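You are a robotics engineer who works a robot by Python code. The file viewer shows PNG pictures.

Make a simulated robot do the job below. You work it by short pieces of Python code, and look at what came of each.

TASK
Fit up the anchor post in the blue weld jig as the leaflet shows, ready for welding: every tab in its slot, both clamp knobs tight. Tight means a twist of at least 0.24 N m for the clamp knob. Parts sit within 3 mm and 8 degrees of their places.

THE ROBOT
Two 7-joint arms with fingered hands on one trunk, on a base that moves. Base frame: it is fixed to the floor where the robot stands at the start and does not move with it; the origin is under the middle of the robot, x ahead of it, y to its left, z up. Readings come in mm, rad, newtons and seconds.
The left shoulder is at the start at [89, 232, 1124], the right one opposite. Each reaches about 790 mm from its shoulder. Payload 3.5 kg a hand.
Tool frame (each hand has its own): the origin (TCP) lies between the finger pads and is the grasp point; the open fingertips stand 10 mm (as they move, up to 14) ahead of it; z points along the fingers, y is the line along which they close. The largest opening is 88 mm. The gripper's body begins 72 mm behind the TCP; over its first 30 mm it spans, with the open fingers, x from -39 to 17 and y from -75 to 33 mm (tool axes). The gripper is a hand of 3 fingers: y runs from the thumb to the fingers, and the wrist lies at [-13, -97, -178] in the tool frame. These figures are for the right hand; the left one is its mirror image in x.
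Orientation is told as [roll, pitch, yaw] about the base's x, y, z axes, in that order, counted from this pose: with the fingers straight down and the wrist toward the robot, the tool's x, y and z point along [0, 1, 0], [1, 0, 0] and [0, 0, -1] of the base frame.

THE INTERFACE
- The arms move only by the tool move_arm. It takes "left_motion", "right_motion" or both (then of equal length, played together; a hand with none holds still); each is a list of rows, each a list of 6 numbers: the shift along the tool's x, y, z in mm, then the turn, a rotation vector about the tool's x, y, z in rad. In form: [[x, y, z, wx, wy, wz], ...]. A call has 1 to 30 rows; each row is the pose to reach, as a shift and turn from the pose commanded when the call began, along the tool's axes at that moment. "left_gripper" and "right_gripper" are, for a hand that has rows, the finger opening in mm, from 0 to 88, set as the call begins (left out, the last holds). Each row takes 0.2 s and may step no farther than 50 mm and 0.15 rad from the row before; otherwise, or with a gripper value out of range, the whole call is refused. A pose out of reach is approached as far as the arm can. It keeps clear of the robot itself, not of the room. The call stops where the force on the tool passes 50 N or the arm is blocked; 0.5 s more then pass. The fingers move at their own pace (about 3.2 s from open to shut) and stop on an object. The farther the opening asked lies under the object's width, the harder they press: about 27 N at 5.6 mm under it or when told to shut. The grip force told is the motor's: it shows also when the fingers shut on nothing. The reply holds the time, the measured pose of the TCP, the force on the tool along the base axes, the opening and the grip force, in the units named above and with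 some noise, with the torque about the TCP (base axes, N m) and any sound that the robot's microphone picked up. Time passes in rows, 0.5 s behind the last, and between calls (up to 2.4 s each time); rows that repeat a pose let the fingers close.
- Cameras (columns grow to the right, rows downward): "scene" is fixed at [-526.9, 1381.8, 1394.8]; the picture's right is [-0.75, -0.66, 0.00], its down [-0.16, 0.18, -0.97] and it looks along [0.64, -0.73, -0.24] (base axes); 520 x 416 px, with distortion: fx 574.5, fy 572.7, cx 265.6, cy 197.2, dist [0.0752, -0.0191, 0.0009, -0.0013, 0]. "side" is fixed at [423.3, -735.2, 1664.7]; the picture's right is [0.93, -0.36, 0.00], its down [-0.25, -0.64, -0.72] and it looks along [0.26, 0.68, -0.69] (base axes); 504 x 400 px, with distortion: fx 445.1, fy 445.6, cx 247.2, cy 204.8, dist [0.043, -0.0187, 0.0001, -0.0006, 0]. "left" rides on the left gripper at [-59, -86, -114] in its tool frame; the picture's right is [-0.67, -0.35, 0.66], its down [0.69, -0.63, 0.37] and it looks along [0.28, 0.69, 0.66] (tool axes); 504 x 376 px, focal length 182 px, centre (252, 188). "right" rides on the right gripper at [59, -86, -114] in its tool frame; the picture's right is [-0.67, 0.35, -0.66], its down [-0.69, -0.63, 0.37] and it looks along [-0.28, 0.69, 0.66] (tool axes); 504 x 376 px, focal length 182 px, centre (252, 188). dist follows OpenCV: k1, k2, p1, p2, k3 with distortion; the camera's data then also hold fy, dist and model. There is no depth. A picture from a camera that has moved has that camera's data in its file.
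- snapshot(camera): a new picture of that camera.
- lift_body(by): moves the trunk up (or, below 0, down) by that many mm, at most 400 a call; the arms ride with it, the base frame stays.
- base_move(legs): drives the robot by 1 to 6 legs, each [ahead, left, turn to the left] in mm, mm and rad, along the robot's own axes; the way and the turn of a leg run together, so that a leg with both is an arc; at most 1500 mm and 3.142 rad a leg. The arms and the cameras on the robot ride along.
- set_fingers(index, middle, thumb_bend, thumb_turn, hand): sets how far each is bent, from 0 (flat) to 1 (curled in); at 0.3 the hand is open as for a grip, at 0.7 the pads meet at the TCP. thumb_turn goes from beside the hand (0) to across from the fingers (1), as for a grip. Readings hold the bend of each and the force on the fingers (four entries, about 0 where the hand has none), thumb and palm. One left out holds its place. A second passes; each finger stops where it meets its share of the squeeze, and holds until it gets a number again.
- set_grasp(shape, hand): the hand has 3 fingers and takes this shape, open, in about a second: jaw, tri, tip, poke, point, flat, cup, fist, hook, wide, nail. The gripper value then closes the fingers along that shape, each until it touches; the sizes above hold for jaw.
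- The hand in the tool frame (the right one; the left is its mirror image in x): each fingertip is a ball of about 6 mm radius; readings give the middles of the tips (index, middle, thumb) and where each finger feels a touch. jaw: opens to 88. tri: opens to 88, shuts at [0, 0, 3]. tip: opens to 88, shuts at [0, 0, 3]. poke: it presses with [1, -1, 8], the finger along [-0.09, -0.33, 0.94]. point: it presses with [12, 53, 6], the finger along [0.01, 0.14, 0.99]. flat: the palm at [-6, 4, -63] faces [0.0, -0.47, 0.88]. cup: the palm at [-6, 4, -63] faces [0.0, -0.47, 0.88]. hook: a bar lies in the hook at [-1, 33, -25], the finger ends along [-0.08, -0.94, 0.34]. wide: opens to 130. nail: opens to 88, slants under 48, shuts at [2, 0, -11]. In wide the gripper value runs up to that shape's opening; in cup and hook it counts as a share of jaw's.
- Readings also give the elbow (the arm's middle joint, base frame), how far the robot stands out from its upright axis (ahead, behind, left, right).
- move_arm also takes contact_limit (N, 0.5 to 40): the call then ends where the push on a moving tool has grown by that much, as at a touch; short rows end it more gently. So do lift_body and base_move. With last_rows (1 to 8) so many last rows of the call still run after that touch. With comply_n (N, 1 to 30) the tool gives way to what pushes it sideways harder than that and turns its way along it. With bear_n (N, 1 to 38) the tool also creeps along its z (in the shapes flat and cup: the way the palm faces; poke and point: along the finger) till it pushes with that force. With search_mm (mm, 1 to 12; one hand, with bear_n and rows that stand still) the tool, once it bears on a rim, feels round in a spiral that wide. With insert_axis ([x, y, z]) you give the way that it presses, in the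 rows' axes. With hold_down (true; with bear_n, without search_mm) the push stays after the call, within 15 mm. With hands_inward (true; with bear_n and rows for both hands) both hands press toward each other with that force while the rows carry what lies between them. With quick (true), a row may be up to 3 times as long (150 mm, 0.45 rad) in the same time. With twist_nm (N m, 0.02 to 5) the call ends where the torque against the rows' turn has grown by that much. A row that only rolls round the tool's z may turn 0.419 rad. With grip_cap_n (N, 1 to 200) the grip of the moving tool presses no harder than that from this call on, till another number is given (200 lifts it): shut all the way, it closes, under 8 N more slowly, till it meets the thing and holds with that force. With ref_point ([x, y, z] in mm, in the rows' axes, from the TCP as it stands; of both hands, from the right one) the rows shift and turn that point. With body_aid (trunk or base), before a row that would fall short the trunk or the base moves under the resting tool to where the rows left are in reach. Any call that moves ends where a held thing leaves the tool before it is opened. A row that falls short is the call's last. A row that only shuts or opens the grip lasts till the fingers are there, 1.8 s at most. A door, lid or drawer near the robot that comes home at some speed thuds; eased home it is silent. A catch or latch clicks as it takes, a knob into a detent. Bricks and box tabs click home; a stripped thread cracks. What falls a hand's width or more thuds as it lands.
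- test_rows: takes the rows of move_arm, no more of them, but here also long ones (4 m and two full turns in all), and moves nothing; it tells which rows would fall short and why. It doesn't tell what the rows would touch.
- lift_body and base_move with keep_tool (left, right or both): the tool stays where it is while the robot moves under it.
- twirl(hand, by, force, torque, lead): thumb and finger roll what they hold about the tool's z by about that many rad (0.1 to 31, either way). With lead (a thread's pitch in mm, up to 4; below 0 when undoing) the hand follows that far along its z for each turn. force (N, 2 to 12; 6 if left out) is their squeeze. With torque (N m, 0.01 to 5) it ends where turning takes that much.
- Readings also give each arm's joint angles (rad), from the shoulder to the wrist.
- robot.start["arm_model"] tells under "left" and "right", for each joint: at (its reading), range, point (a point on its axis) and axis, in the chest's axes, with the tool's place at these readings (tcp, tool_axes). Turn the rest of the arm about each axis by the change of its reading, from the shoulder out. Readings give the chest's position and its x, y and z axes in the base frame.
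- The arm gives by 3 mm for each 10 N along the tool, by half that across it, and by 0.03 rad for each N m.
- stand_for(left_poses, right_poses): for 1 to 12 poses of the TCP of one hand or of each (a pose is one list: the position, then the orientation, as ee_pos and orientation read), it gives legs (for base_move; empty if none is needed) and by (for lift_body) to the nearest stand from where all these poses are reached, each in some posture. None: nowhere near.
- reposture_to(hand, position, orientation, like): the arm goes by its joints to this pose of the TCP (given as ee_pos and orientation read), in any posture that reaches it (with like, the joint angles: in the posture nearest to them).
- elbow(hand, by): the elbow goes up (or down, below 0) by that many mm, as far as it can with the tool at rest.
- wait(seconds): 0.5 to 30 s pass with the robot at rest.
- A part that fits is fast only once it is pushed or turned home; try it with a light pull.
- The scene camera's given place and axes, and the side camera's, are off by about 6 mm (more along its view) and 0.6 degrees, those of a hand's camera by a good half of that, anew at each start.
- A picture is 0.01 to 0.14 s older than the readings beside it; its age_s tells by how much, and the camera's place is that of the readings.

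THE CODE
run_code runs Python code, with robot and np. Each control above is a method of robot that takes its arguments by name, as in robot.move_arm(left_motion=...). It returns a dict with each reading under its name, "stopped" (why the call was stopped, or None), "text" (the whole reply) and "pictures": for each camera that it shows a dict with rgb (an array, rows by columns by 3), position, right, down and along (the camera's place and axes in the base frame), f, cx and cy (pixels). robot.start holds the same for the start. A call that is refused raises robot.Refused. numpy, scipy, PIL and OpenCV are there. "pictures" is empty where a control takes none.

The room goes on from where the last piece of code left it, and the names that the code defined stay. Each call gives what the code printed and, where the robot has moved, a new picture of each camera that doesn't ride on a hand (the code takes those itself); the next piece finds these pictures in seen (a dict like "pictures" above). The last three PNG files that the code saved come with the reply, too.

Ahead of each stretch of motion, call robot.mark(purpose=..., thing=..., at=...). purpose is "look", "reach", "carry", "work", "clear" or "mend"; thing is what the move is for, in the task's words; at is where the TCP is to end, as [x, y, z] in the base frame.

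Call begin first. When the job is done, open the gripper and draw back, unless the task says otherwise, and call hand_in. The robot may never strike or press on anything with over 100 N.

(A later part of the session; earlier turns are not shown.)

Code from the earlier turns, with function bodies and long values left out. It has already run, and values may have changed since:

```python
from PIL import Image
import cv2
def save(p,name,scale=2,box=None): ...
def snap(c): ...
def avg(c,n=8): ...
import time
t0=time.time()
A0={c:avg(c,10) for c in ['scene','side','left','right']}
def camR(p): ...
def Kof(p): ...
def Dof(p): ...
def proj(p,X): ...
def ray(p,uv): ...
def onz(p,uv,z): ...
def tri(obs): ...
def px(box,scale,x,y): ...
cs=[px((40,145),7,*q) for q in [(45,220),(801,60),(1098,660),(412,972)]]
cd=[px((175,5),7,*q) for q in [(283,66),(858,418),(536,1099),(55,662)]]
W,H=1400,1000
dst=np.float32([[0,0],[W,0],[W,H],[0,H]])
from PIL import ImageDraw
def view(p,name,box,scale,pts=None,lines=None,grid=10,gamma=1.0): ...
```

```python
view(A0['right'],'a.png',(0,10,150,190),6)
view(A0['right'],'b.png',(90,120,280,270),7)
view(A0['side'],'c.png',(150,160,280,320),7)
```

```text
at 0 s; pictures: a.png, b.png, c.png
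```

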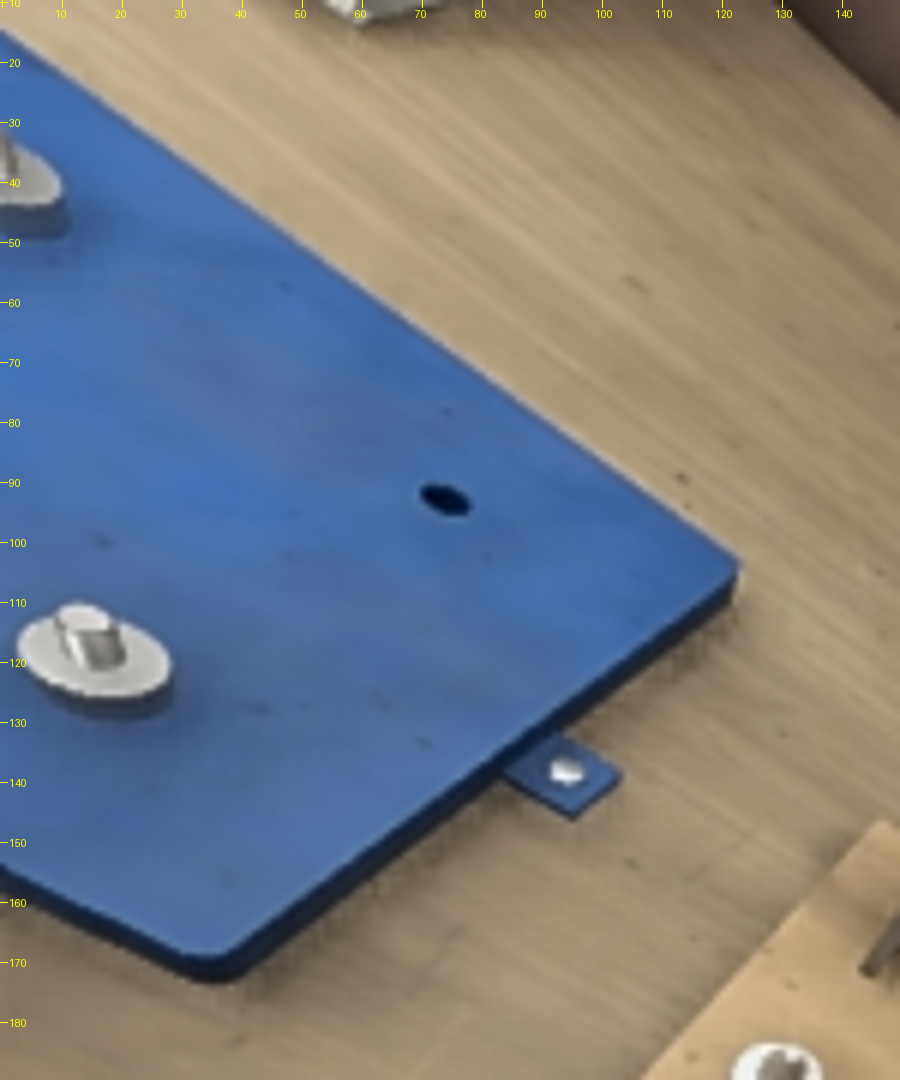

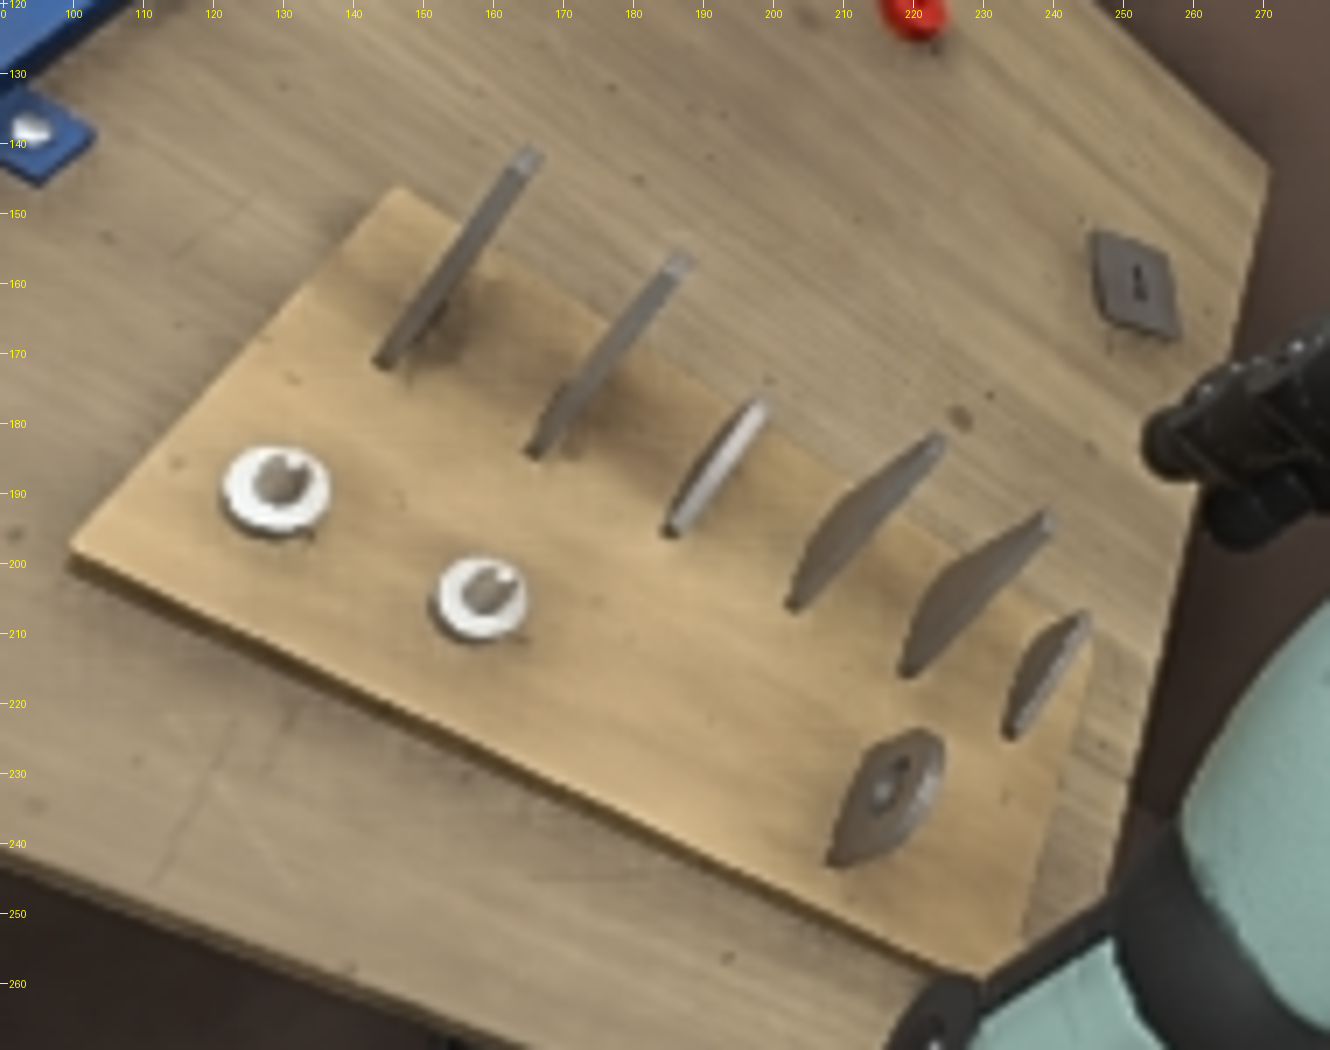

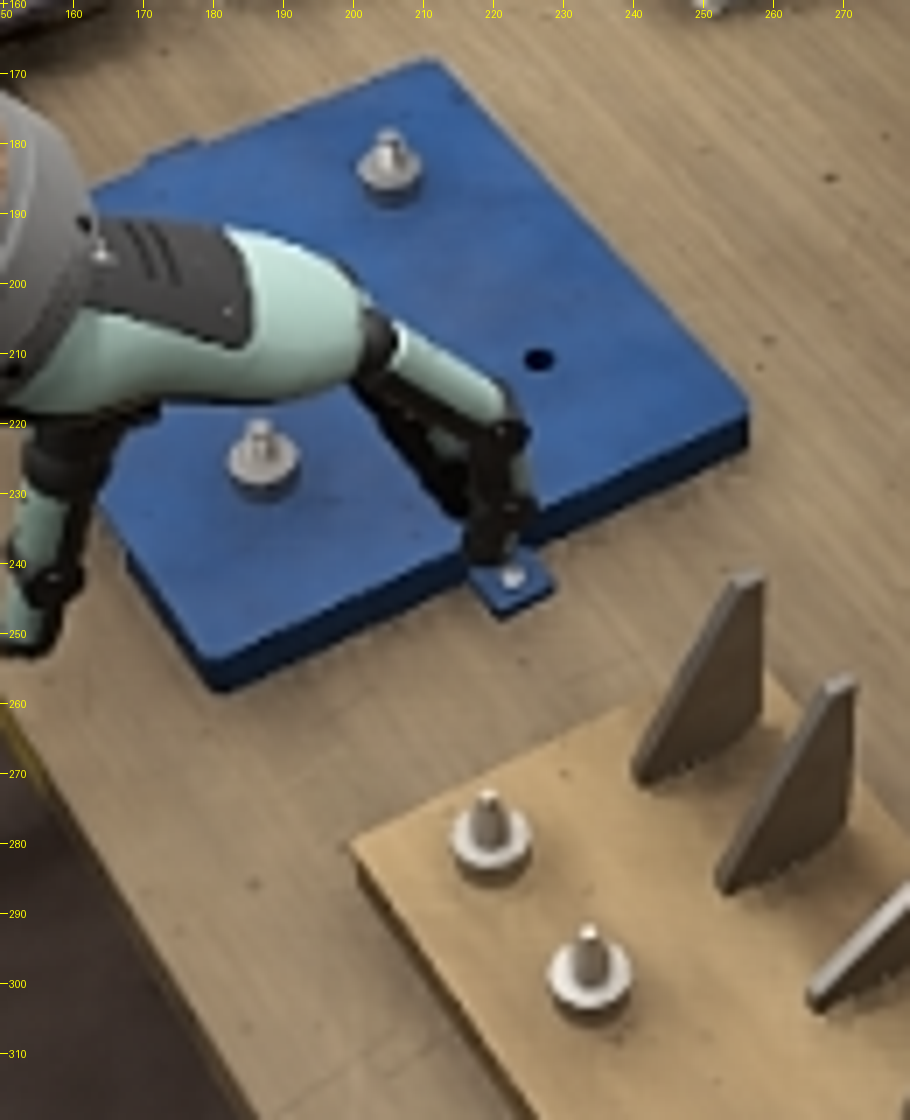

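```python
from scipy.spatial.transform import Rotation as Rot
from scipy.optimize import least_squares
np.set_printoptions(precision=2,suppress=True,linewidth=160)
for c in A0: A0[c]['cam']=c
OBS=[]
def add(p,box,scale,sig=0.5,**kw):
    for k,v in kw.items(): OBS.append((p,k,px(box,scale,*v),sig))
add(A0['left'],(255,130),7,hFR=(432,274),hNL=(476,733),sNR=(716,417),sFL=(222,517),bR=(735,168),bL=(226,801))
add(A0['left'],(350,0),7,p1t=(585,716),p2t=(767,497),p1c=(586,770),p2c=(760,563),rNL=(669,930),rFL=(95,815),g1=(166,568),g2=(289,404),g3=(430,361),g4=(553,58),cap=(71,167),knot=(317,285))
add(A0['left'],(0,0),2.5,sig=1,k1=(691,287),k2=(778,182))
add(A0['right'],(0,0),2.5,sig=1,k1=(453,199),k2=(552,300))
add(A0['right'],(0,10),6,hFR=(445,499),sNR=(94,657),bR=(566,770))
add(A0['right'],(90,120),7,p1t=(294,462),p2t=(507,573),p1c=(276,489),p2c=(483,597),rNL=(70,545),rFL=(398,185),g1=(527,160),g2=(678,265),g3=(762,405),g4=(936,443),g5=(1046,520),g6=(1083,619),cap=(1138,283),knot=(960,417))
add(A0['side'],(150,160),7,hFR=(539,359),sNR=(263,458),sFL=(390,168),bR=(513,575),p1t=(489,795),p2t=(589,930),p1c=(490,840),p2c=(590,976),rNL=(350,846),g1=(746,578),g2=(840,683))
add(A0['side'],(110,100),4,cap=(1204,793),knot=(932,844),k1=(902,377),k2=(1053,548),g4=(755,765),g5=(819,841),g3=(690,740),g6=(878,961),plFL=(137,143),plFR=(205,216))
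add(A0['scene'],(180,175),6,hFR=(526,329),hNL=(612,417),sNR=(712,342),sFL=(417,366),bL=(437,465),rNL=(918,302),rFL=(677,270),g1=(731,130),g2=(768,116),g4=(840,83),g5=(875,68),k1=(207,221),k2=(386,170),plFL=(168,544),plFR=(302,468),plNL=(396,586),plNR=(521,507))
add(A0['left'],(205,265),10,plFL=(219,427),plNL=(440,946),plNR=(765,534))
for i,(a,b) in enumerate(zip(cs,cd)):
    OBS.append((A0['scene'],'lf%d'%i,a,1.0));OBS.append((A0['side'],'lf%d'%i,b,1.0))
CAMS=['scene','side','left','right']
CORR={c:np.zeros(6) for c in CAMS}
def fix(p,corr=None):
    c=(corr or CORR)[p['cam']]; R=camR(p); q=dict(p)
    R2=Rot.from_rotvec(c[3:]).as_matrix()@R
    q['right'],q['down'],q['along']=R2; q['position']=p['position']+R.T@c[:3]
    return q
PT={}
EXTRA=[]
def BA(verbose=True):
    names=sorted({o[1] for o in OBS if sum(x[1]==o[1] for x in OBS)>1})
    x0=np.concatenate([CORR[c] for c in CAMS]+[PT[n] if n in PT else tri([(fix(o[0]),o[2]) for o in OBS if o[1]==n])[0] for n in names])
    def un(x): return {c:x[6*i:6*i+6] for i,c in enumerate(CAMS)},{n:x[24+3*i:27+3*i] for i,n in enumerate(names)}
    def res(x):
        co,pt=un(x); r=[]; cache={}
        for p,n,uv,s in OBS:
            if n in pt:
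                if id(p) not in cache: cache[id(p)]=fix(p,co)
                r+=list((proj(cache[id(p)],pt[n])[0]-uv)/s)
        for c in CAMS:
            k=1 if c in('scene','side') else .55
            r+=list(co[c]/(k*np.array([4,4,8,.007,.007,.007])))
        for f in EXTRA: r+=list(f(co,pt))
        return np.array(r)
    s=least_squares(res,x0,x_scale='jac',loss='soft_l1',f_scale=2)
    co,pt=un(s.x); CORR.update(co); PT.update(pt)
    cov=np.linalg.inv(s.jac.T@s.jac); sd=np.sqrt(np.diag(cov)); cs_,ps_=un(sd)
    if verbose:
        print('cost',s.cost,len(s.fun))
        for c in CAMS: print(c,co[c][:3],np.degrees(co[c][3:]),'sd',cs_[c][:3],np.degrees(cs_[c][3:]))
        for n in names: print(n,pt[n],ps_[n],max(np.abs(proj(fix(o[0]),pt[n])[0]-o[2]).max() for o in OBS if o[1]==n).round(1))
def level(co,pt):
    r=[]
    for g in (['hFR','hNL'],['sNR','sFL'],['bR','bL'],['p1t','p2t'],['p1c','p2c'],['rNL','rFL'],['g1','g2','g4','g5'],['g3','g6'],['k1','k2'],['plFL','plFR','plNL','plNR'],['lf0','lf1'],['lf2','lf3']):
        z=np.array([pt[n][2] for n in g]); r+=list((z-z.mean())/.3)
    r+=list((pt['p1t']-pt['p1c'])[:2]/.4)+list((pt['p2t']-pt['p2c'])[:2]/.4)
    return r
EXTRA.append(level)
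BA()
```

```text
cost 10.431530640670998 232
scene [-0.61 -0.61 -0.89] [-0.4   0.19 -0.1 ] sd [3.51 3.52 7.18] [0.12 0.12 0.21]
side [-2.38 -0.22 -0.93] [0.17 0.39 0.21] sd [3.33 3.03 4.58] [0.17 0.18 0.16]
left [ 0.29  0.12 -1.03] [-0.11 -0.16  0.08] sd [1.76 1.79 2.8 ] [0.16 0.18 0.12]
right [ 0.29 -0.34  3.49] [-0.04 -0.02 -0.02] sd [1.8  1.77 2.68] [0.17 0.17 0.15]
bL [561.03 221.94 849.94] [2.81 2.46 3.05] 0.2
bR [616.21 -36.4  849.9 ] [2.77 1.98 3.06] 0.2
cap [ 943.11 -335.39  855.94] [4.2  2.73 3.64] 0.2
g1 [ 663.54 -137.34  935.79] [2.83 1.94 2.86] 0.5
g2 [ 674.45 -186.35  935.74] [2.87 2.01 2.86] 0.2
g3 [ 684.53 -235.23  897.52] [2.96 2.15 3.07] 0.4
g4 [ 695.23 -284.48  935.74] [2.96 2.24 2.87] 0.1
g5 [ 705.15 -333.9   935.71] [3.07 2.39 2.88] 0.3
g6 [ 716.16 -381.79  897.49] [3.15 2.61 3.09] 0.1
hFR [656.02  49.8  862.12] [2.87 2.1  3.  ] 0.2
hNL [522.13 136.53 862.13] [2.65 2.21 3.  ] 0.0
k1 [948.29   9.06 861.68] [4.1  2.54 3.41] 0.4
k2 [ 959.42 -158.57  861.63] [4.18 2.53 3.42] 0.3
knot [ 797.91 -305.26  841.6 ] [3.5  2.49 3.5 ] 0.3
lf0 [ 837.98  681.11 1109.34] [4.79 4.49 3.19] 0.0
lf1 [ 938.    270.91 1109.34] [4.42 4.04 3.19] 0.3
lf2 [792.54 233.83 848.07] [4.26 3.89 3.64] 0.8
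lf3 [692.36 646.29 848.1 ] [4.62 4.3  3.63] 0.5
p1c [ 570.11 -157.37  872.08] [2.61 1.91 3.05] 0.3
p1t [ 570.18 -157.3   893.25] [2.6  1.9  2.96] 0.3
p2c [ 582.86 -216.12  872.07] [2.64 2.01 3.04] 0.2
p2t [ 582.94 -216.    893.28] [2.64 2.01 2.96] 0.5
plFL [520.1  434.58 878.63] [2.79 2.96 2.76] 0.3
plFR [548.23 325.68 878.63] [3.   2.87 2.77] 0.1
plNL [410.88 407.55 878.67] [2.68 2.94 2.76] 0.2
plNR [438.14 298.64 878.62] [2.58 2.55 2.76] 0.1
rFL [ 677.35 -104.62  860.23] [3.05 2.05 3.08] 0.5
rNL [ 530.44 -135.58  860.25] [2.56 1.92 3.07] 0.1
sFL [632.64 160.04 872.16] [2.9  2.32 2.95] 0.2
sNR [545.84  26.8  872.16] [2.57 1.97 2.94] 0.3
at 0 s; pictures: none, as the robot has not moved
```

```python
F0={c:fix(A0[c]) for c in A0}
def Rz(a): return Rot.from_euler('z',a).as_matrix()
def ortho(p,o,ex,ey,hw,hh,s,gamma=1.0,grid=10,interp=cv2.INTER_CUBIC):
    # picture of plane through o; right=ex, up=ey
    W=int(2*hw*s);H=int(2*hh*s)
    a,b=np.meshgrid((np.arange(W)-W/2)/s,-(np.arange(H)-H/2)/s)
    X=np.array(o,float)+a[...,None]*np.array(ex)+b[...,None]*np.array(ey)
    Xc=(X.reshape(-1,3)-p['position'])@camR(p).T
    x=Xc[:,0]/Xc[:,2];y=Xc[:,1]/Xc[:,2];k=Dof(p);r2=x*x+y*y;g=1+k[0]*r2+k[1]*r2*r2
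    xd=x*g+2*k[2]*x*y+k[3]*(r2+2*x*x);yd=y*g+k[2]*(r2+2*y*y)+2*k[3]*x*y
    K=Kof(p)
    im=cv2.remap(p['rgb'],(K[0,0]*xd+K[0,2]).reshape(H,W).astype(np.float32),(K[1,1]*yd+K[1,2]).reshape(H,W).astype(np.float32),interp)
    if gamma!=1: im=(255*(im/255.)**gamma).astype(np.uint8)
    im=Image.fromarray(im);d=ImageDraw.Draw(im)
    if grid:
        for v in range(-int(hw//grid)*grid,int(hw)+1,grid):
            d.text((W/2+v*s-6,2),str(v),fill=(255,255,0))
            for w in range(-int(hh//grid)*grid,int(hh)+1,grid):
                X,Y=W/2+v*s,H/2-w*s; r=4 if v==0 and w==0 else 1
                d.line([(X-r,Y),(X+r,Y)],fill=(0,255,0));d.line([(X,Y-r),(X,Y+r)],fill=(0,255,0))
        for w in range(-int(hh//grid)*grid,int(hh)+1,grid): d.text((2,H/2-w*s-5),str(w),fill=(255,255,0))
    return im
def top(p,o,ang,hw,s,**k):
    R=Rz(ang); return ortho(p,o,-R[:,1],R[:,0],hw,hw,s,**k)
def cat(ims,name):
    W=sum(i.width for i in ims);H=max(i.height for i in ims);o=Image.new('RGB',(W,H));x=0
    for i in ims:o.paste(i,(x,0));x+=i.width
    o.save(name)
PLC=np.mean([PT[n] for n in ['plFL','plFR','plNL','plNR']],0);JC=np.mean([PT[n] for n in ['hFR','hNL','sFL','sNR']],0);JC[2]=862.1
cat([top(F0[c],PLC,np.radians(13.85),100,3,gamma=.7) for c in ['left','side','scene']],'a.png')
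cat([top(F0[c],JC,np.radians(11.9),140,2.2,gamma=.7) for c in ['left','right','side']],'b.png')
view(A0['scene'],'c.png',(185,210,285,295),11,gamma=.7)
print(PLC,JC)
```

```text
[479.34 366.61 878.64] [589.16  93.29 862.1 ]
at 0 s; pictures: a.png, b.png, c.png
```

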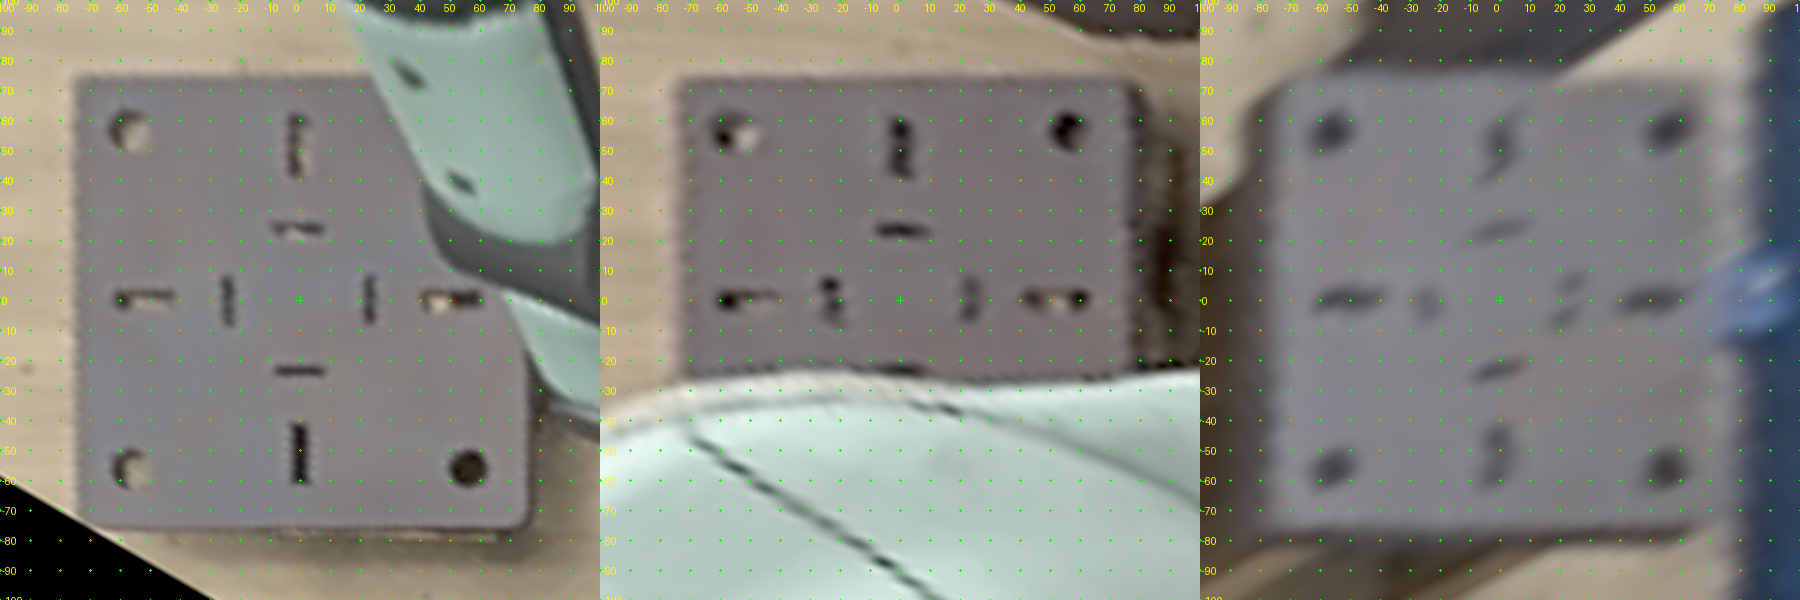

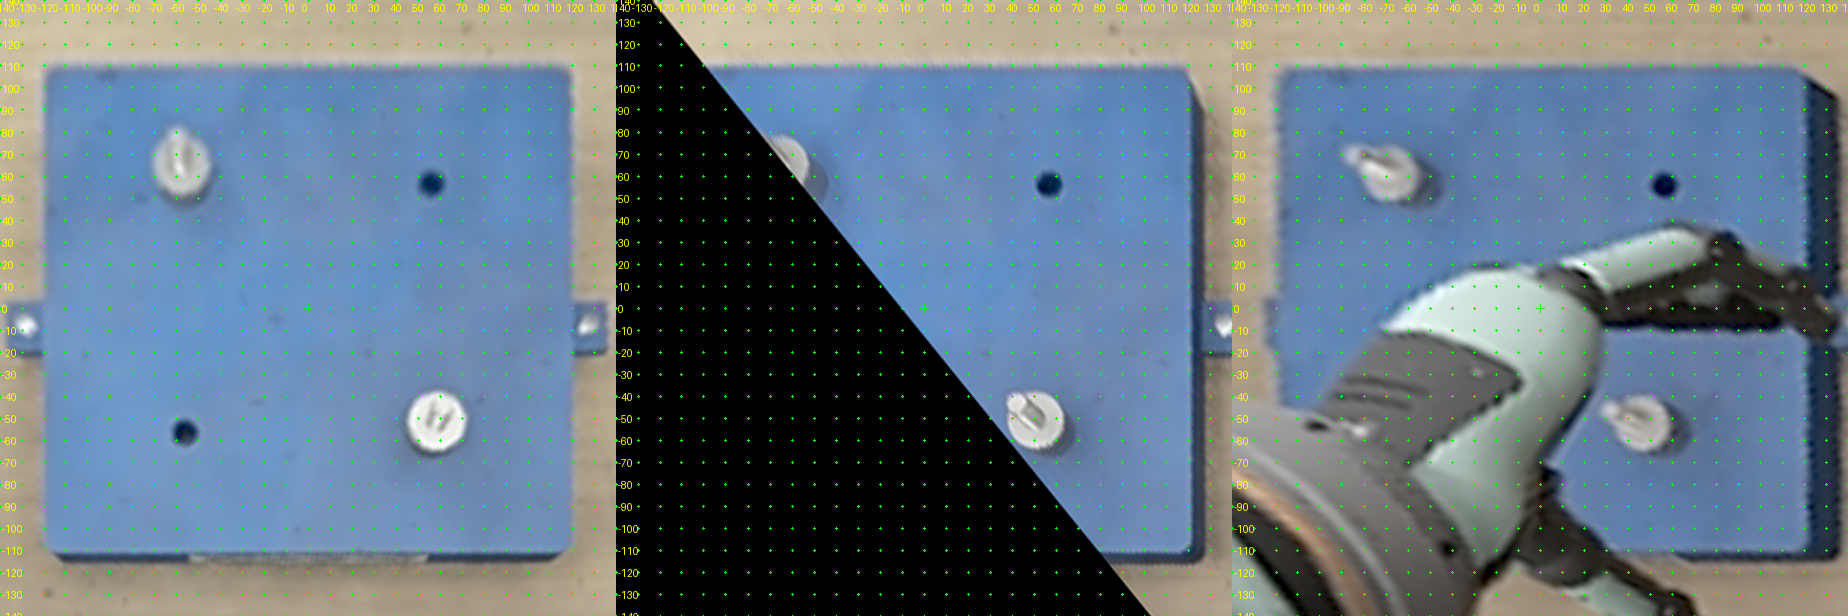

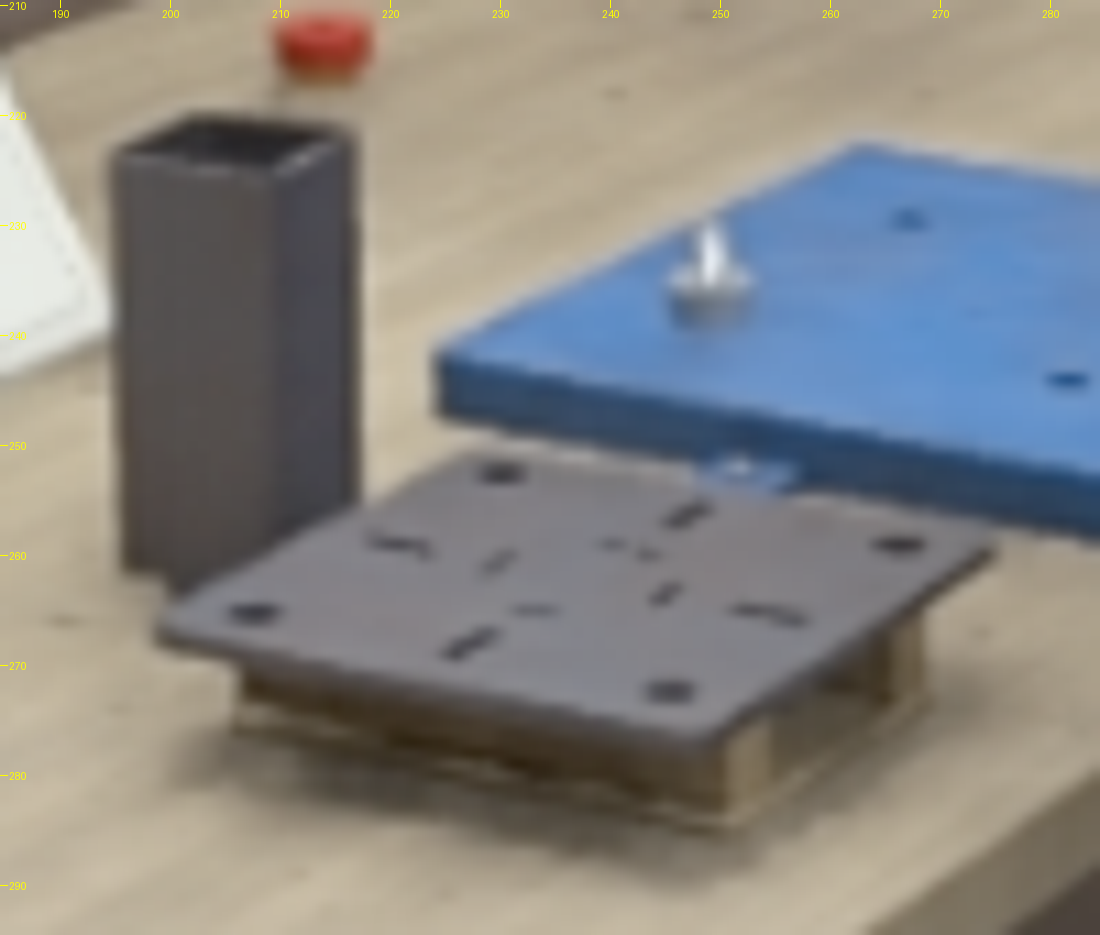

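```python
JA=np.radians(11.9); EX=Rz(JA)[:,0]; EY=Rz(JA)[:,1]; EZ=np.array([0,0,1.])
pt,e=tri([(F0['scene'],px((185,210),11,234,144)),(F0['side'],px((110,100),4,277,87))]);print(pt,e)
POST=pt
cat([top(F0[c],POST,JA,50,5,gamma=.6) for c in ['side','scene']]+[top(F0['side'],PT['cap'],JA,50,5,gamma=.7)],'a.png')
cat([ortho(F0[c],[*PT['g1'][:2],860]+s*3*EY,EX,EZ,70,90,4,gamma=.7) for c,s in [('left',1),('side',-1),('scene',1)]],'b.png')
cat([ortho(F0[c],[*PT[n][:2],z],Rz(-np.pi/2)@np.r_[(PT[n]-F0[c]['position'])[:2]/np.linalg.norm((PT[n]-F0[c]['position'])[:2]),0],EZ,25,45,6,gamma=.7) for c,n,z in [('left','p1t',860),('scene','p1t',860),('scene','sNR',860),('side','sNR',860),('scene','k1',842),('side','k1',842)]],'c.png')
```

```text
[616.55 350.18 957.05] [array([-0., -0.]), array([-0.,  0.])]
at 0 s; pictures: a.png, b.png, c.png
```

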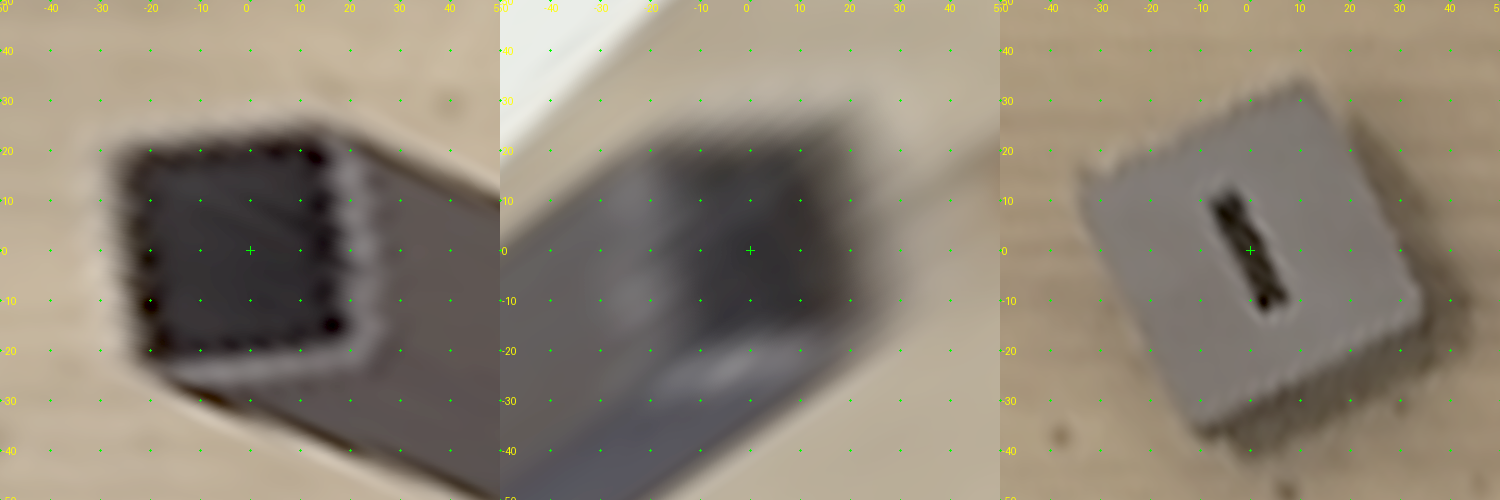

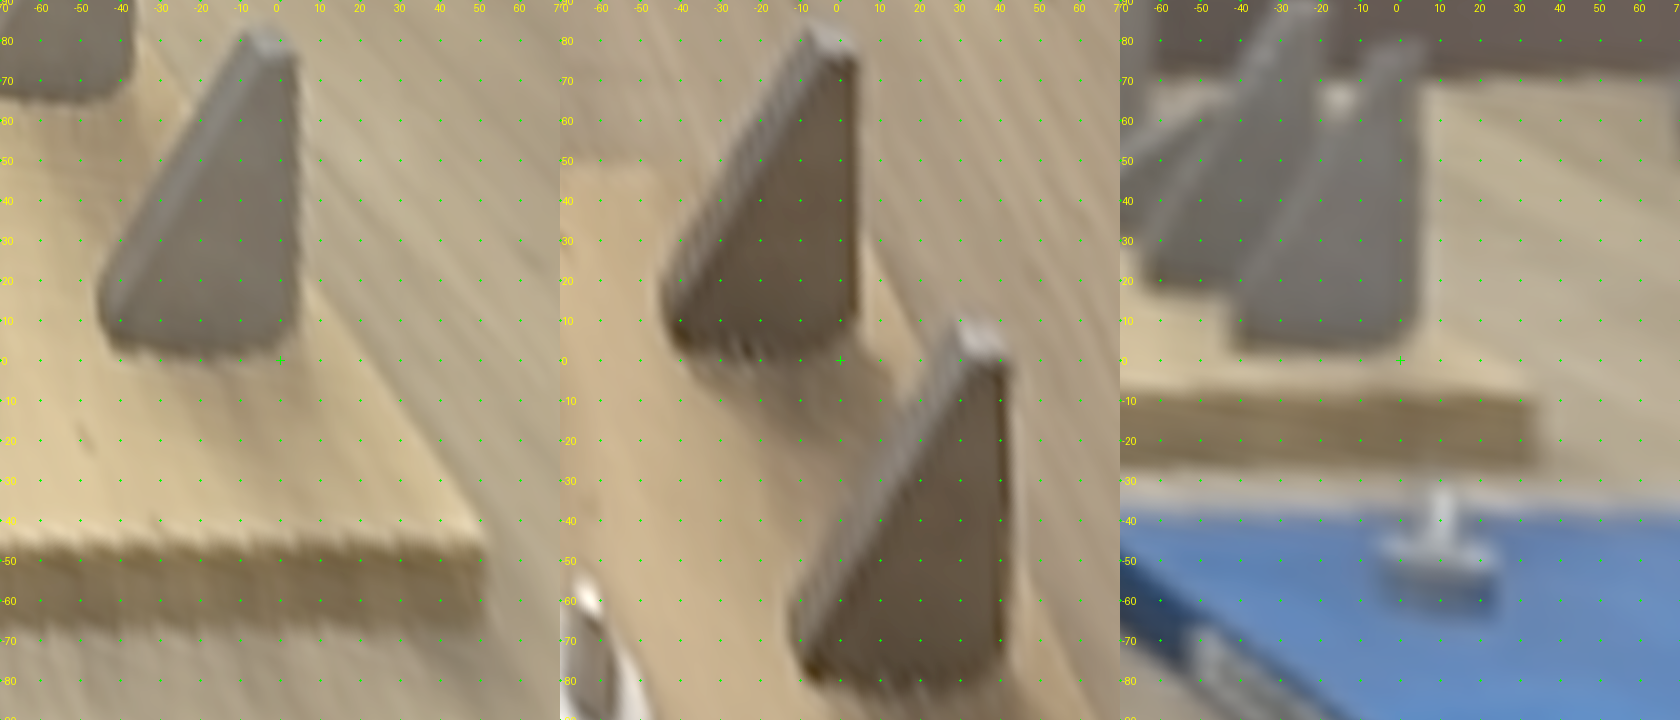

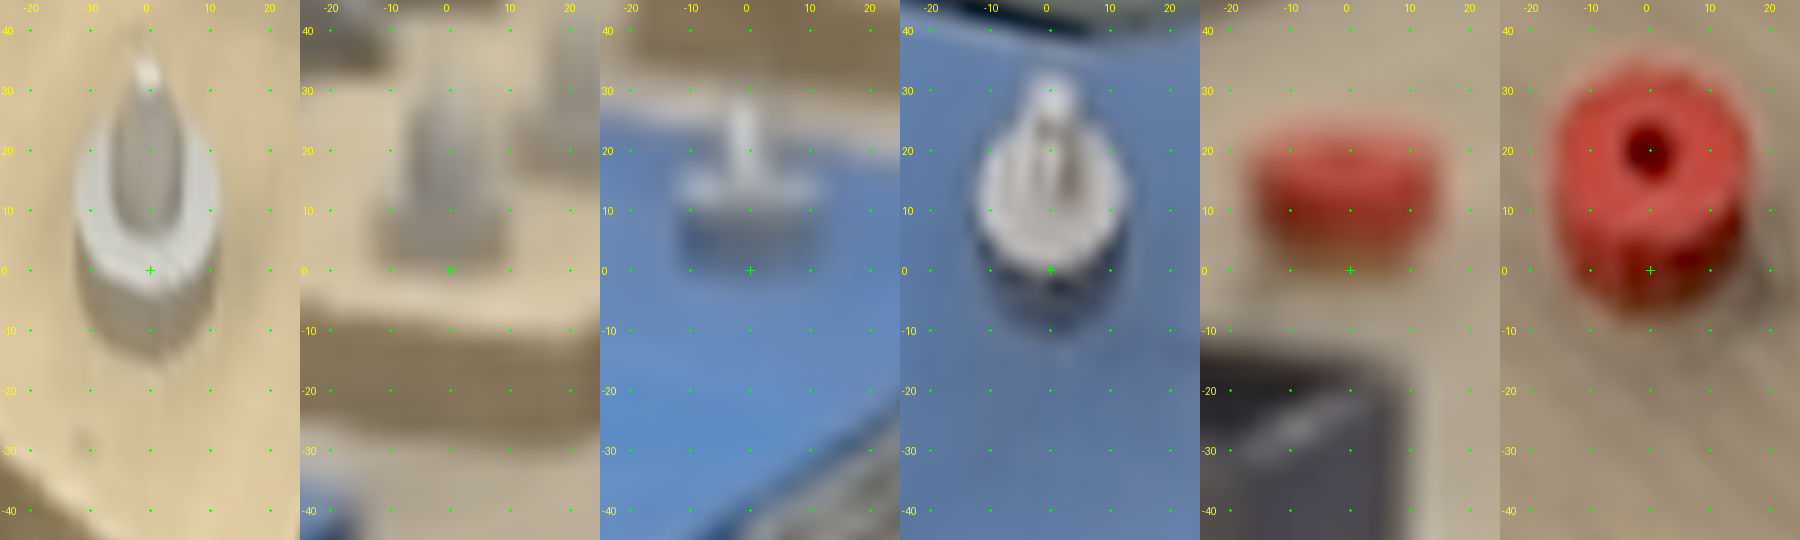

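```python
R0=np.array([[0,1,0],[1,0,0],[0,0,-1.]]).T
def o2R(o): return Rot.from_euler('xyz',o).as_matrix()@R0
def R2o(R): return Rot.from_matrix(R@R0.T).as_euler('xyz')
D=np.radians
def ori(yaw,roll=0,pitch=0): return o2R(D([roll,pitch,yaw]))
def pose(p,R): return [float(v) for v in list(p)+list(R2o(R))]
def sf(**k):
    r=robot.stand_for(**k); return {a:b for a,b in r.items() if a not in('pictures',)} if isinstance(r,dict) else r
PA=D(13.85);PEY=Rz(PA)[:,1];PEX=Rz(PA)[:,0]
print('pins',sf(right_poses=[pose(PT[n],ori(20)) for n in ['p1c','p2c','hFR','hNL']]))
print('pins40',sf(right_poses=[pose(PT[n],ori(40)) for n in ['p1c','p2c','hFR','hNL']]))
print('plate',sf(right_poses=[pose(PLC-86*PEY,ori(14,20)),pose(JC-86*EY+[0,0,10],ori(12,20))],left_poses=[pose(PLC+86*PEY,ori(14,-20)),pose(JC+86*EY+[0,0,10],ori(12,-20))]))
print('k1 R',sf(right_poses=[pose(PT['k1'],ori(15))]))
print('k1 L',sf(left_poses=[pose(PT['k1'],ori(-15))]))
print('k2',sf(right_poses=[pose(PT['k2'],ori(10))]))
print('cap',sf(right_poses=[pose(PT['cap'],ori(36))]))
print('post',sf(left_poses=[pose(POST,ori(19))]))
for y in (102,-78):
  for n in ['g1','g2','g4','g5']: print(n,y,sf(right_poses=[pose(PT[n]-[15,3,40],ori(y))]))
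```

```text
pins {'stopped': None, 'text': 'legs: [[75.0, 0.0, 0.0]]\nby: 0.0', 'legs': [[75.0, 0.0, 0.0]], 'by': 0.0}
pins40 {'stopped': None, 'text': 'legs: [[75.0, 75.0, 0.0]]\nby: 0.0', 'legs': [[75.0, 75.0, 0.0]], 'by': 0.0}
plate {'stopped': None, 'text': 'legs: [[75.0, 75.0, 0.0]]\nby: 0.0', 'legs': [[75.0, 75.0, 0.0]], 'by': 0.0}
k1 R {'stopped': None, 'text': 'legs: [[225.0, 0.0, 0.0], [0.0, 0.0, 0.262]]\nby: -100.0', 'legs': [[225.0, 0.0, 0.0], [0.0, 0.0, 0.262]], 'by': -100.0}
k1 L {'stopped': None, 'text': 'legs: [[225.0, 0.0, 0.0], [0.0, 0.0, -0.262]]\nby: -100.0', 'legs': [[225.0, 0.0, 0.0], [0.0, 0.0, -0.262]], 'by': -100.0}
k2 {'stopped': None, 'text': 'legs: [[225.0, 0.0, 0.0], [0.0, 0.0, 0.262]]\nby: -100.0', 'legs': [[225.0, 0.0, 0.0], [0.0, 0.0, 0.262]], 'by': -100.0}
cap {'stopped': None, 'text': 'legs: [[375.0, -75.0, 0.0]]\nby: 0.0', 'legs': [[375.0, -75.0, 0.0]], 'by': 0.0}
post {'stopped': None, 'text': 'legs: []\nby: 0.0', 'legs': [], 'by': 0.0}
g1 102 {'stopped': None, 'text': 'legs: [[150.0, 0.0, 0.0]]\nby: 0.0', 'legs': [[150.0, 0.0, 0.0]], 'by': 0.0}
g2 102 {'stopped': None, 'text': 'legs: [[150.0, 0.0, 0.0]]\nby: 0.0', 'legs': [[150.0, 0.0, 0.0]], 'by': 0.0}
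g4 102 {'stopped': None, 'text': 'legs: [[150.0, 0.0, 0.0]]\nby: -100.0', 'legs': [[150.0, 0.0, 0.0]], 'by': -100.0}
g5 102 {'stopped': None, 'text': 'legs: [[150.0, -75.0, 0.0]]\nby: -100.0', 'legs': [[150.0, -75.0, 0.0]], 'by': -100.0}
g1 -78 {'stopped': None, 'text': 'legs: [[75.0, 75.0, 0.0]]\nby: 0.0', 'legs': [[75.0, 75.0, 0.0]], 'by': 0.0}
g2 -78 {'stopped': None, 'text': 'legs: [[75.0, 75.0, 0.0]]\nby: 0.0', 'legs': [[75.0, 75.0, 0.0]], 'by': 0.0}
g4 -78 {'stopped': None, 'text': 'legs: [[75.0, 0.0, 0.0]]\nby: -100.0', 'legs': [[75.0, 0.0, 0.0]], 'by': -100.0}
g5 -78 {'stopped': None, 'text': 'legs: [[75.0, 0.0, 0.0]]\nby: -100.0', 'legs': [[75.0, 0.0, 0.0]], 'by': -100.0}
at 0 s; pictures: scene, side
```

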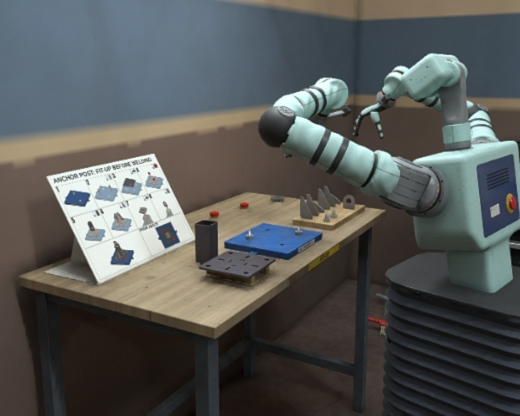

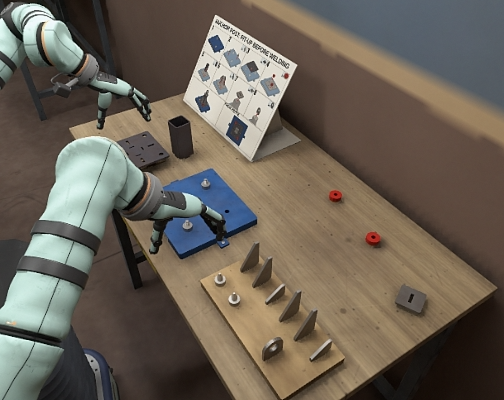

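```python
view(F0['scene'],'a.png',(300,120,520,416),4,gamma=.6,pts=[[0,0,z] for z in range(400,1200,100)]+[[200,0,z] for z in range(400,1200,100)])
view(F0['side'],'b.png',(0,180,260,400),4,gamma=.6,pts=[[x,0,z] for x in (200,300,400) for z in (0,200,700)])
for uv in [(216,329),(385,210.5),(19,277),(246,192)]: print(onz(F0['scene'],uv,842))
for uv in [(69,128),(233,399),(497,288)]: print(onz(F0['side'],uv,842))
view(F0['left'],'c.png',(300,150,504,376),4,gamma=.6)
```

```text
[296.03 618.38 842.  ]
[ 532.35 -478.26  842.  ]
[901.9  744.87 842.  ]
[1141.4  -360.12  842.  ]
[306.44 611.86 842.  ]
[ 516.65 -399.67  842.  ]
[1145.26 -372.11  842.  ]
at 0 s; pictures: a.png, b.png, c.png
```

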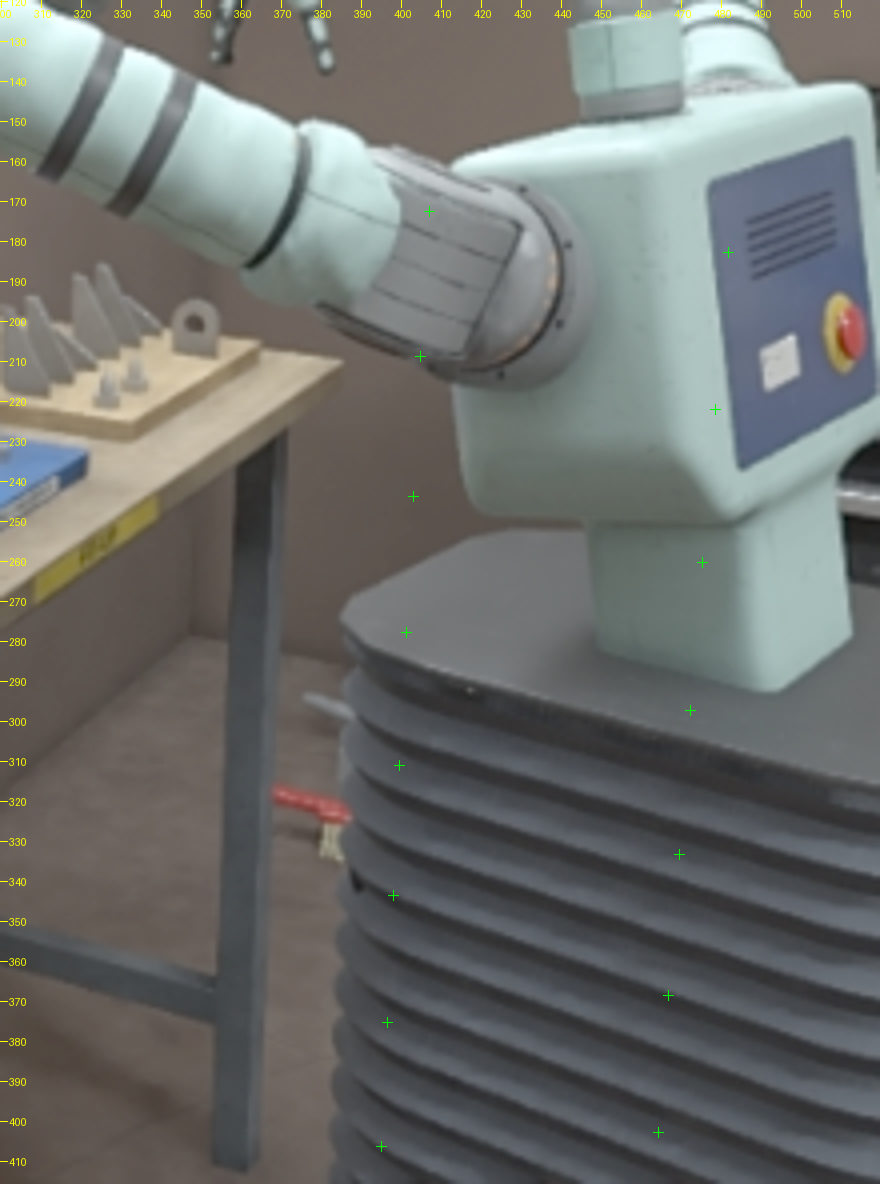

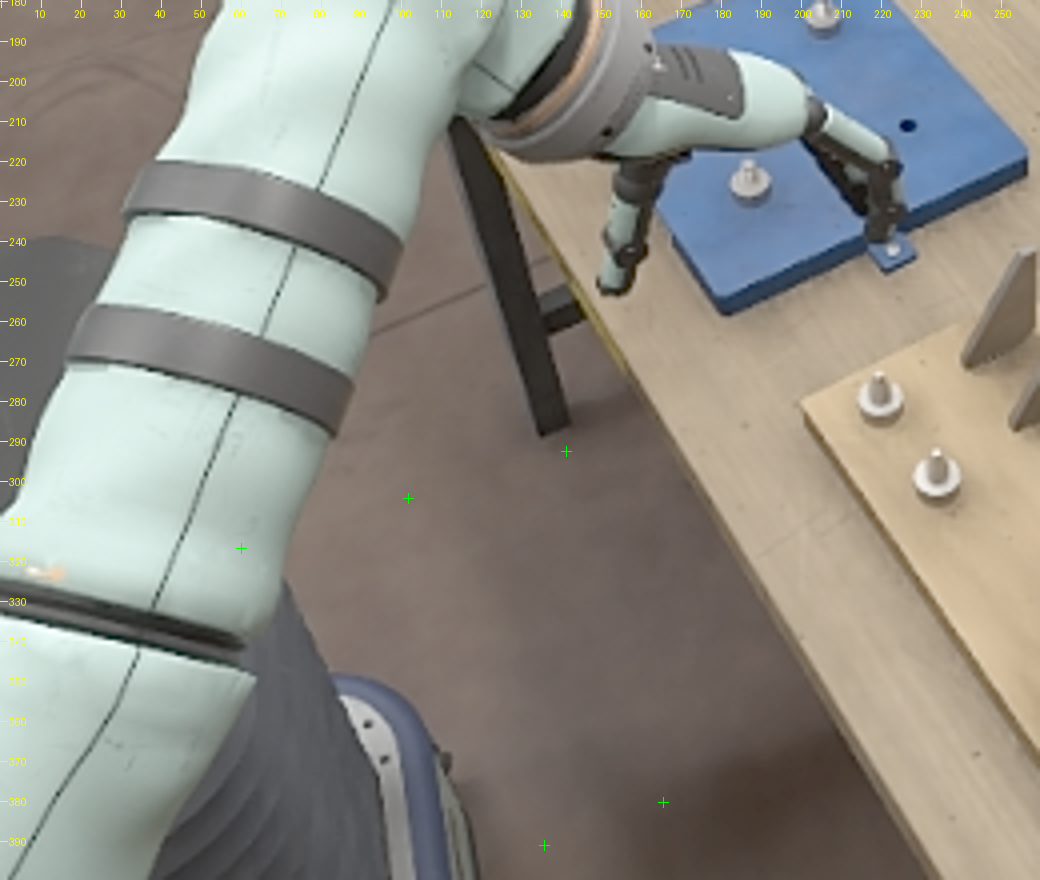

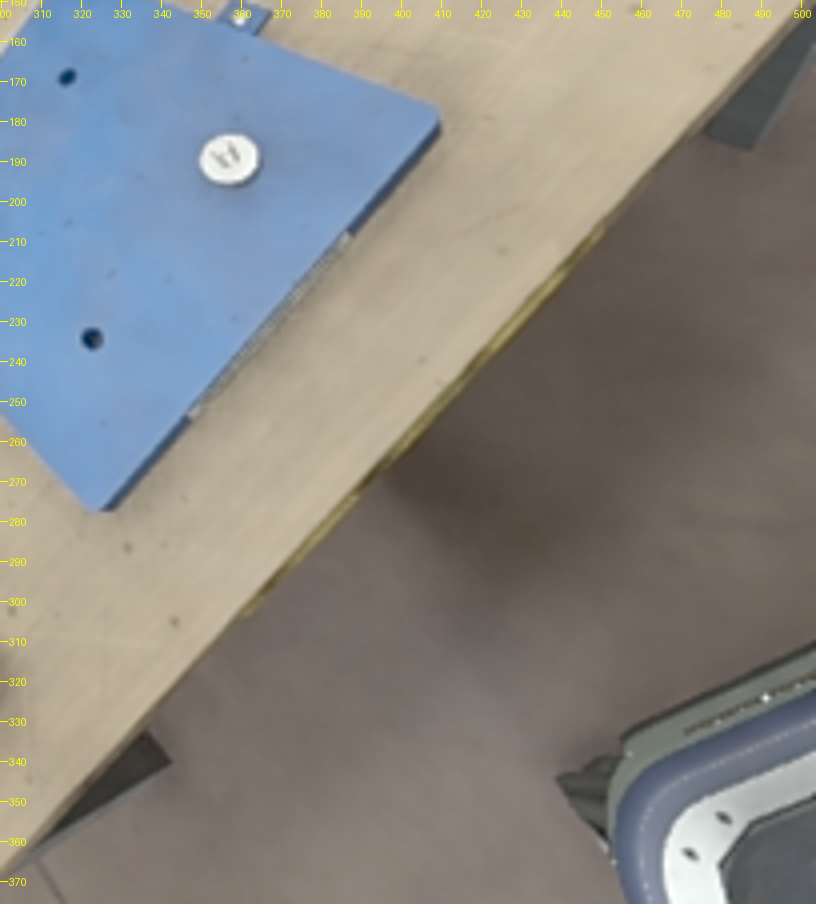

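```python
for z in (800,820,840,860):
    print(z,[onz(F0['scene'],uv,z)[:2] for uv in [(419,253.5),(427,252),(388,268.5),(384.5,273),(390,280),(450,298),(519,315)]],[onz(F0['side'],uv,z)[:2] for uv in [(2,239),(14,239),(26,241)]])
print([onz(F0['left'],uv,180)[:2] for uv in [(455,335),(450,350),(452,370),(503,311)]])
print([onz(F0['side'],uv,180)[:2] for uv in [(85,348),(100,354),(112,372),(119,399)]])
AM=robot.start['arm_model']
def fk(h,q,allp=False):
    m=AM[h]; R=np.eye(3); t=np.zeros(3); P=[];Ax=[]
    for i in range(7):
        a=np.array(m['axis'][i]);a/=np.linalg.norm(a);p=np.array(m['point'][i])
        P.append(R@p+t);Ax.append(R@a)
        Ri=cv2.Rodrigues(a*(q[i]-m['at'][i]))[0]
        t=t+R@(p-Ri@p);R=R@Ri
    return R@np.array(m['tcp'])+t,R@np.array(m['tool_axes']).T,np.array(P),np.array(Ax)
S=robot.start
def chest(S): return np.array(S['chest position']),np.array(S['chest axes']).T
cp,cR=chest(S)
for h in('left','right'):
    p,R,P,_=fk(h,S[h+'_joint angles']);print(cp+cR@p,R2o(cR@R),S[h+'_ee_pos']);print(cp+P@cR.T)
```

```text
800 [array([ 260.73, -223.02]), array([ 248.9 , -253.13]), array([264.64, -40.24]), array([253.49,  -1.41]), array([214.65,  35.66]), array([39.54, 42.48]), array([-122.82,   27.92])] [array([ 99.47, 216.5 ]), array([127.95, 205.68]), array([156.39, 187.51])]
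820 [array([ 234.28, -169.1 ]), array([ 222.85, -198.2 ]), array([238.06,   7.54]), array([227.28,  45.07]), array([189.75,  80.89]), array([20.52, 87.48]), array([-136.39,   73.41])] [array([106.9 , 194.52]), array([134.72, 183.94]), array([162.5, 166.2])]
840 [array([ 207.83, -115.18]), array([ 196.8 , -143.27]), array([211.48,  55.32]), array([201.07,  91.55]), array([164.85, 126.13]), array([  1.49, 132.49]), array([-149.96,  118.9 ])] [array([114.32, 172.54]), array([141.49, 162.21]), array([168.61, 144.89])]
860 [array([181.39, -61.26]), array([170.74, -88.34]), array([184.9 , 103.11]), array([174.87, 138.03]), array([139.95, 171.36]), array([-17.53, 177.49]), array([-163.53,  164.4 ])] [array([121.75, 150.55]), array([148.26, 140.47]), array([174.72, 123.57])]
[array([241.39, 116.64]), array([215.8 , 163.16]), array([175.46, 201.75]), array([244.93, -44.36])]
[array([156.33, 229.69]), array([203.54, 186.98]), array([233.97, 104.69]), array([242.69,   3.33])]
[ 453.25  122.57 1134.08] [-0. -0.  0.] [457.6, 122.5, 1131.3]
[[  66.14  173.9  1101.12]
 [  88.9   232.79 1124.7 ]
 [ 147.2   292.41 1159.25]
 [ 298.52  410.15 1251.59]
 [ 333.13  325.83 1281.42]
 [ 356.18  135.21 1311.8 ]
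 [ 389.33  135.23 1267.97]]
[ 488.03 -272.11 1153.7 ] [-0. -0. -0.] [492.1, -273.4, 1150.7]
[[  66.18 -172.2  1101.14]
 [  89.59 -232.81 1118.62]
 [ 124.48 -312.96 1141.58]
 [ 226.39 -486.71 1210.13]
 [ 291.51 -434.55 1257.53]
 [ 390.9  -284.67 1331.32]
 [ 424.09 -284.72 1287.51]]
at 0 s; pictures: none, as the robot has not moved
```

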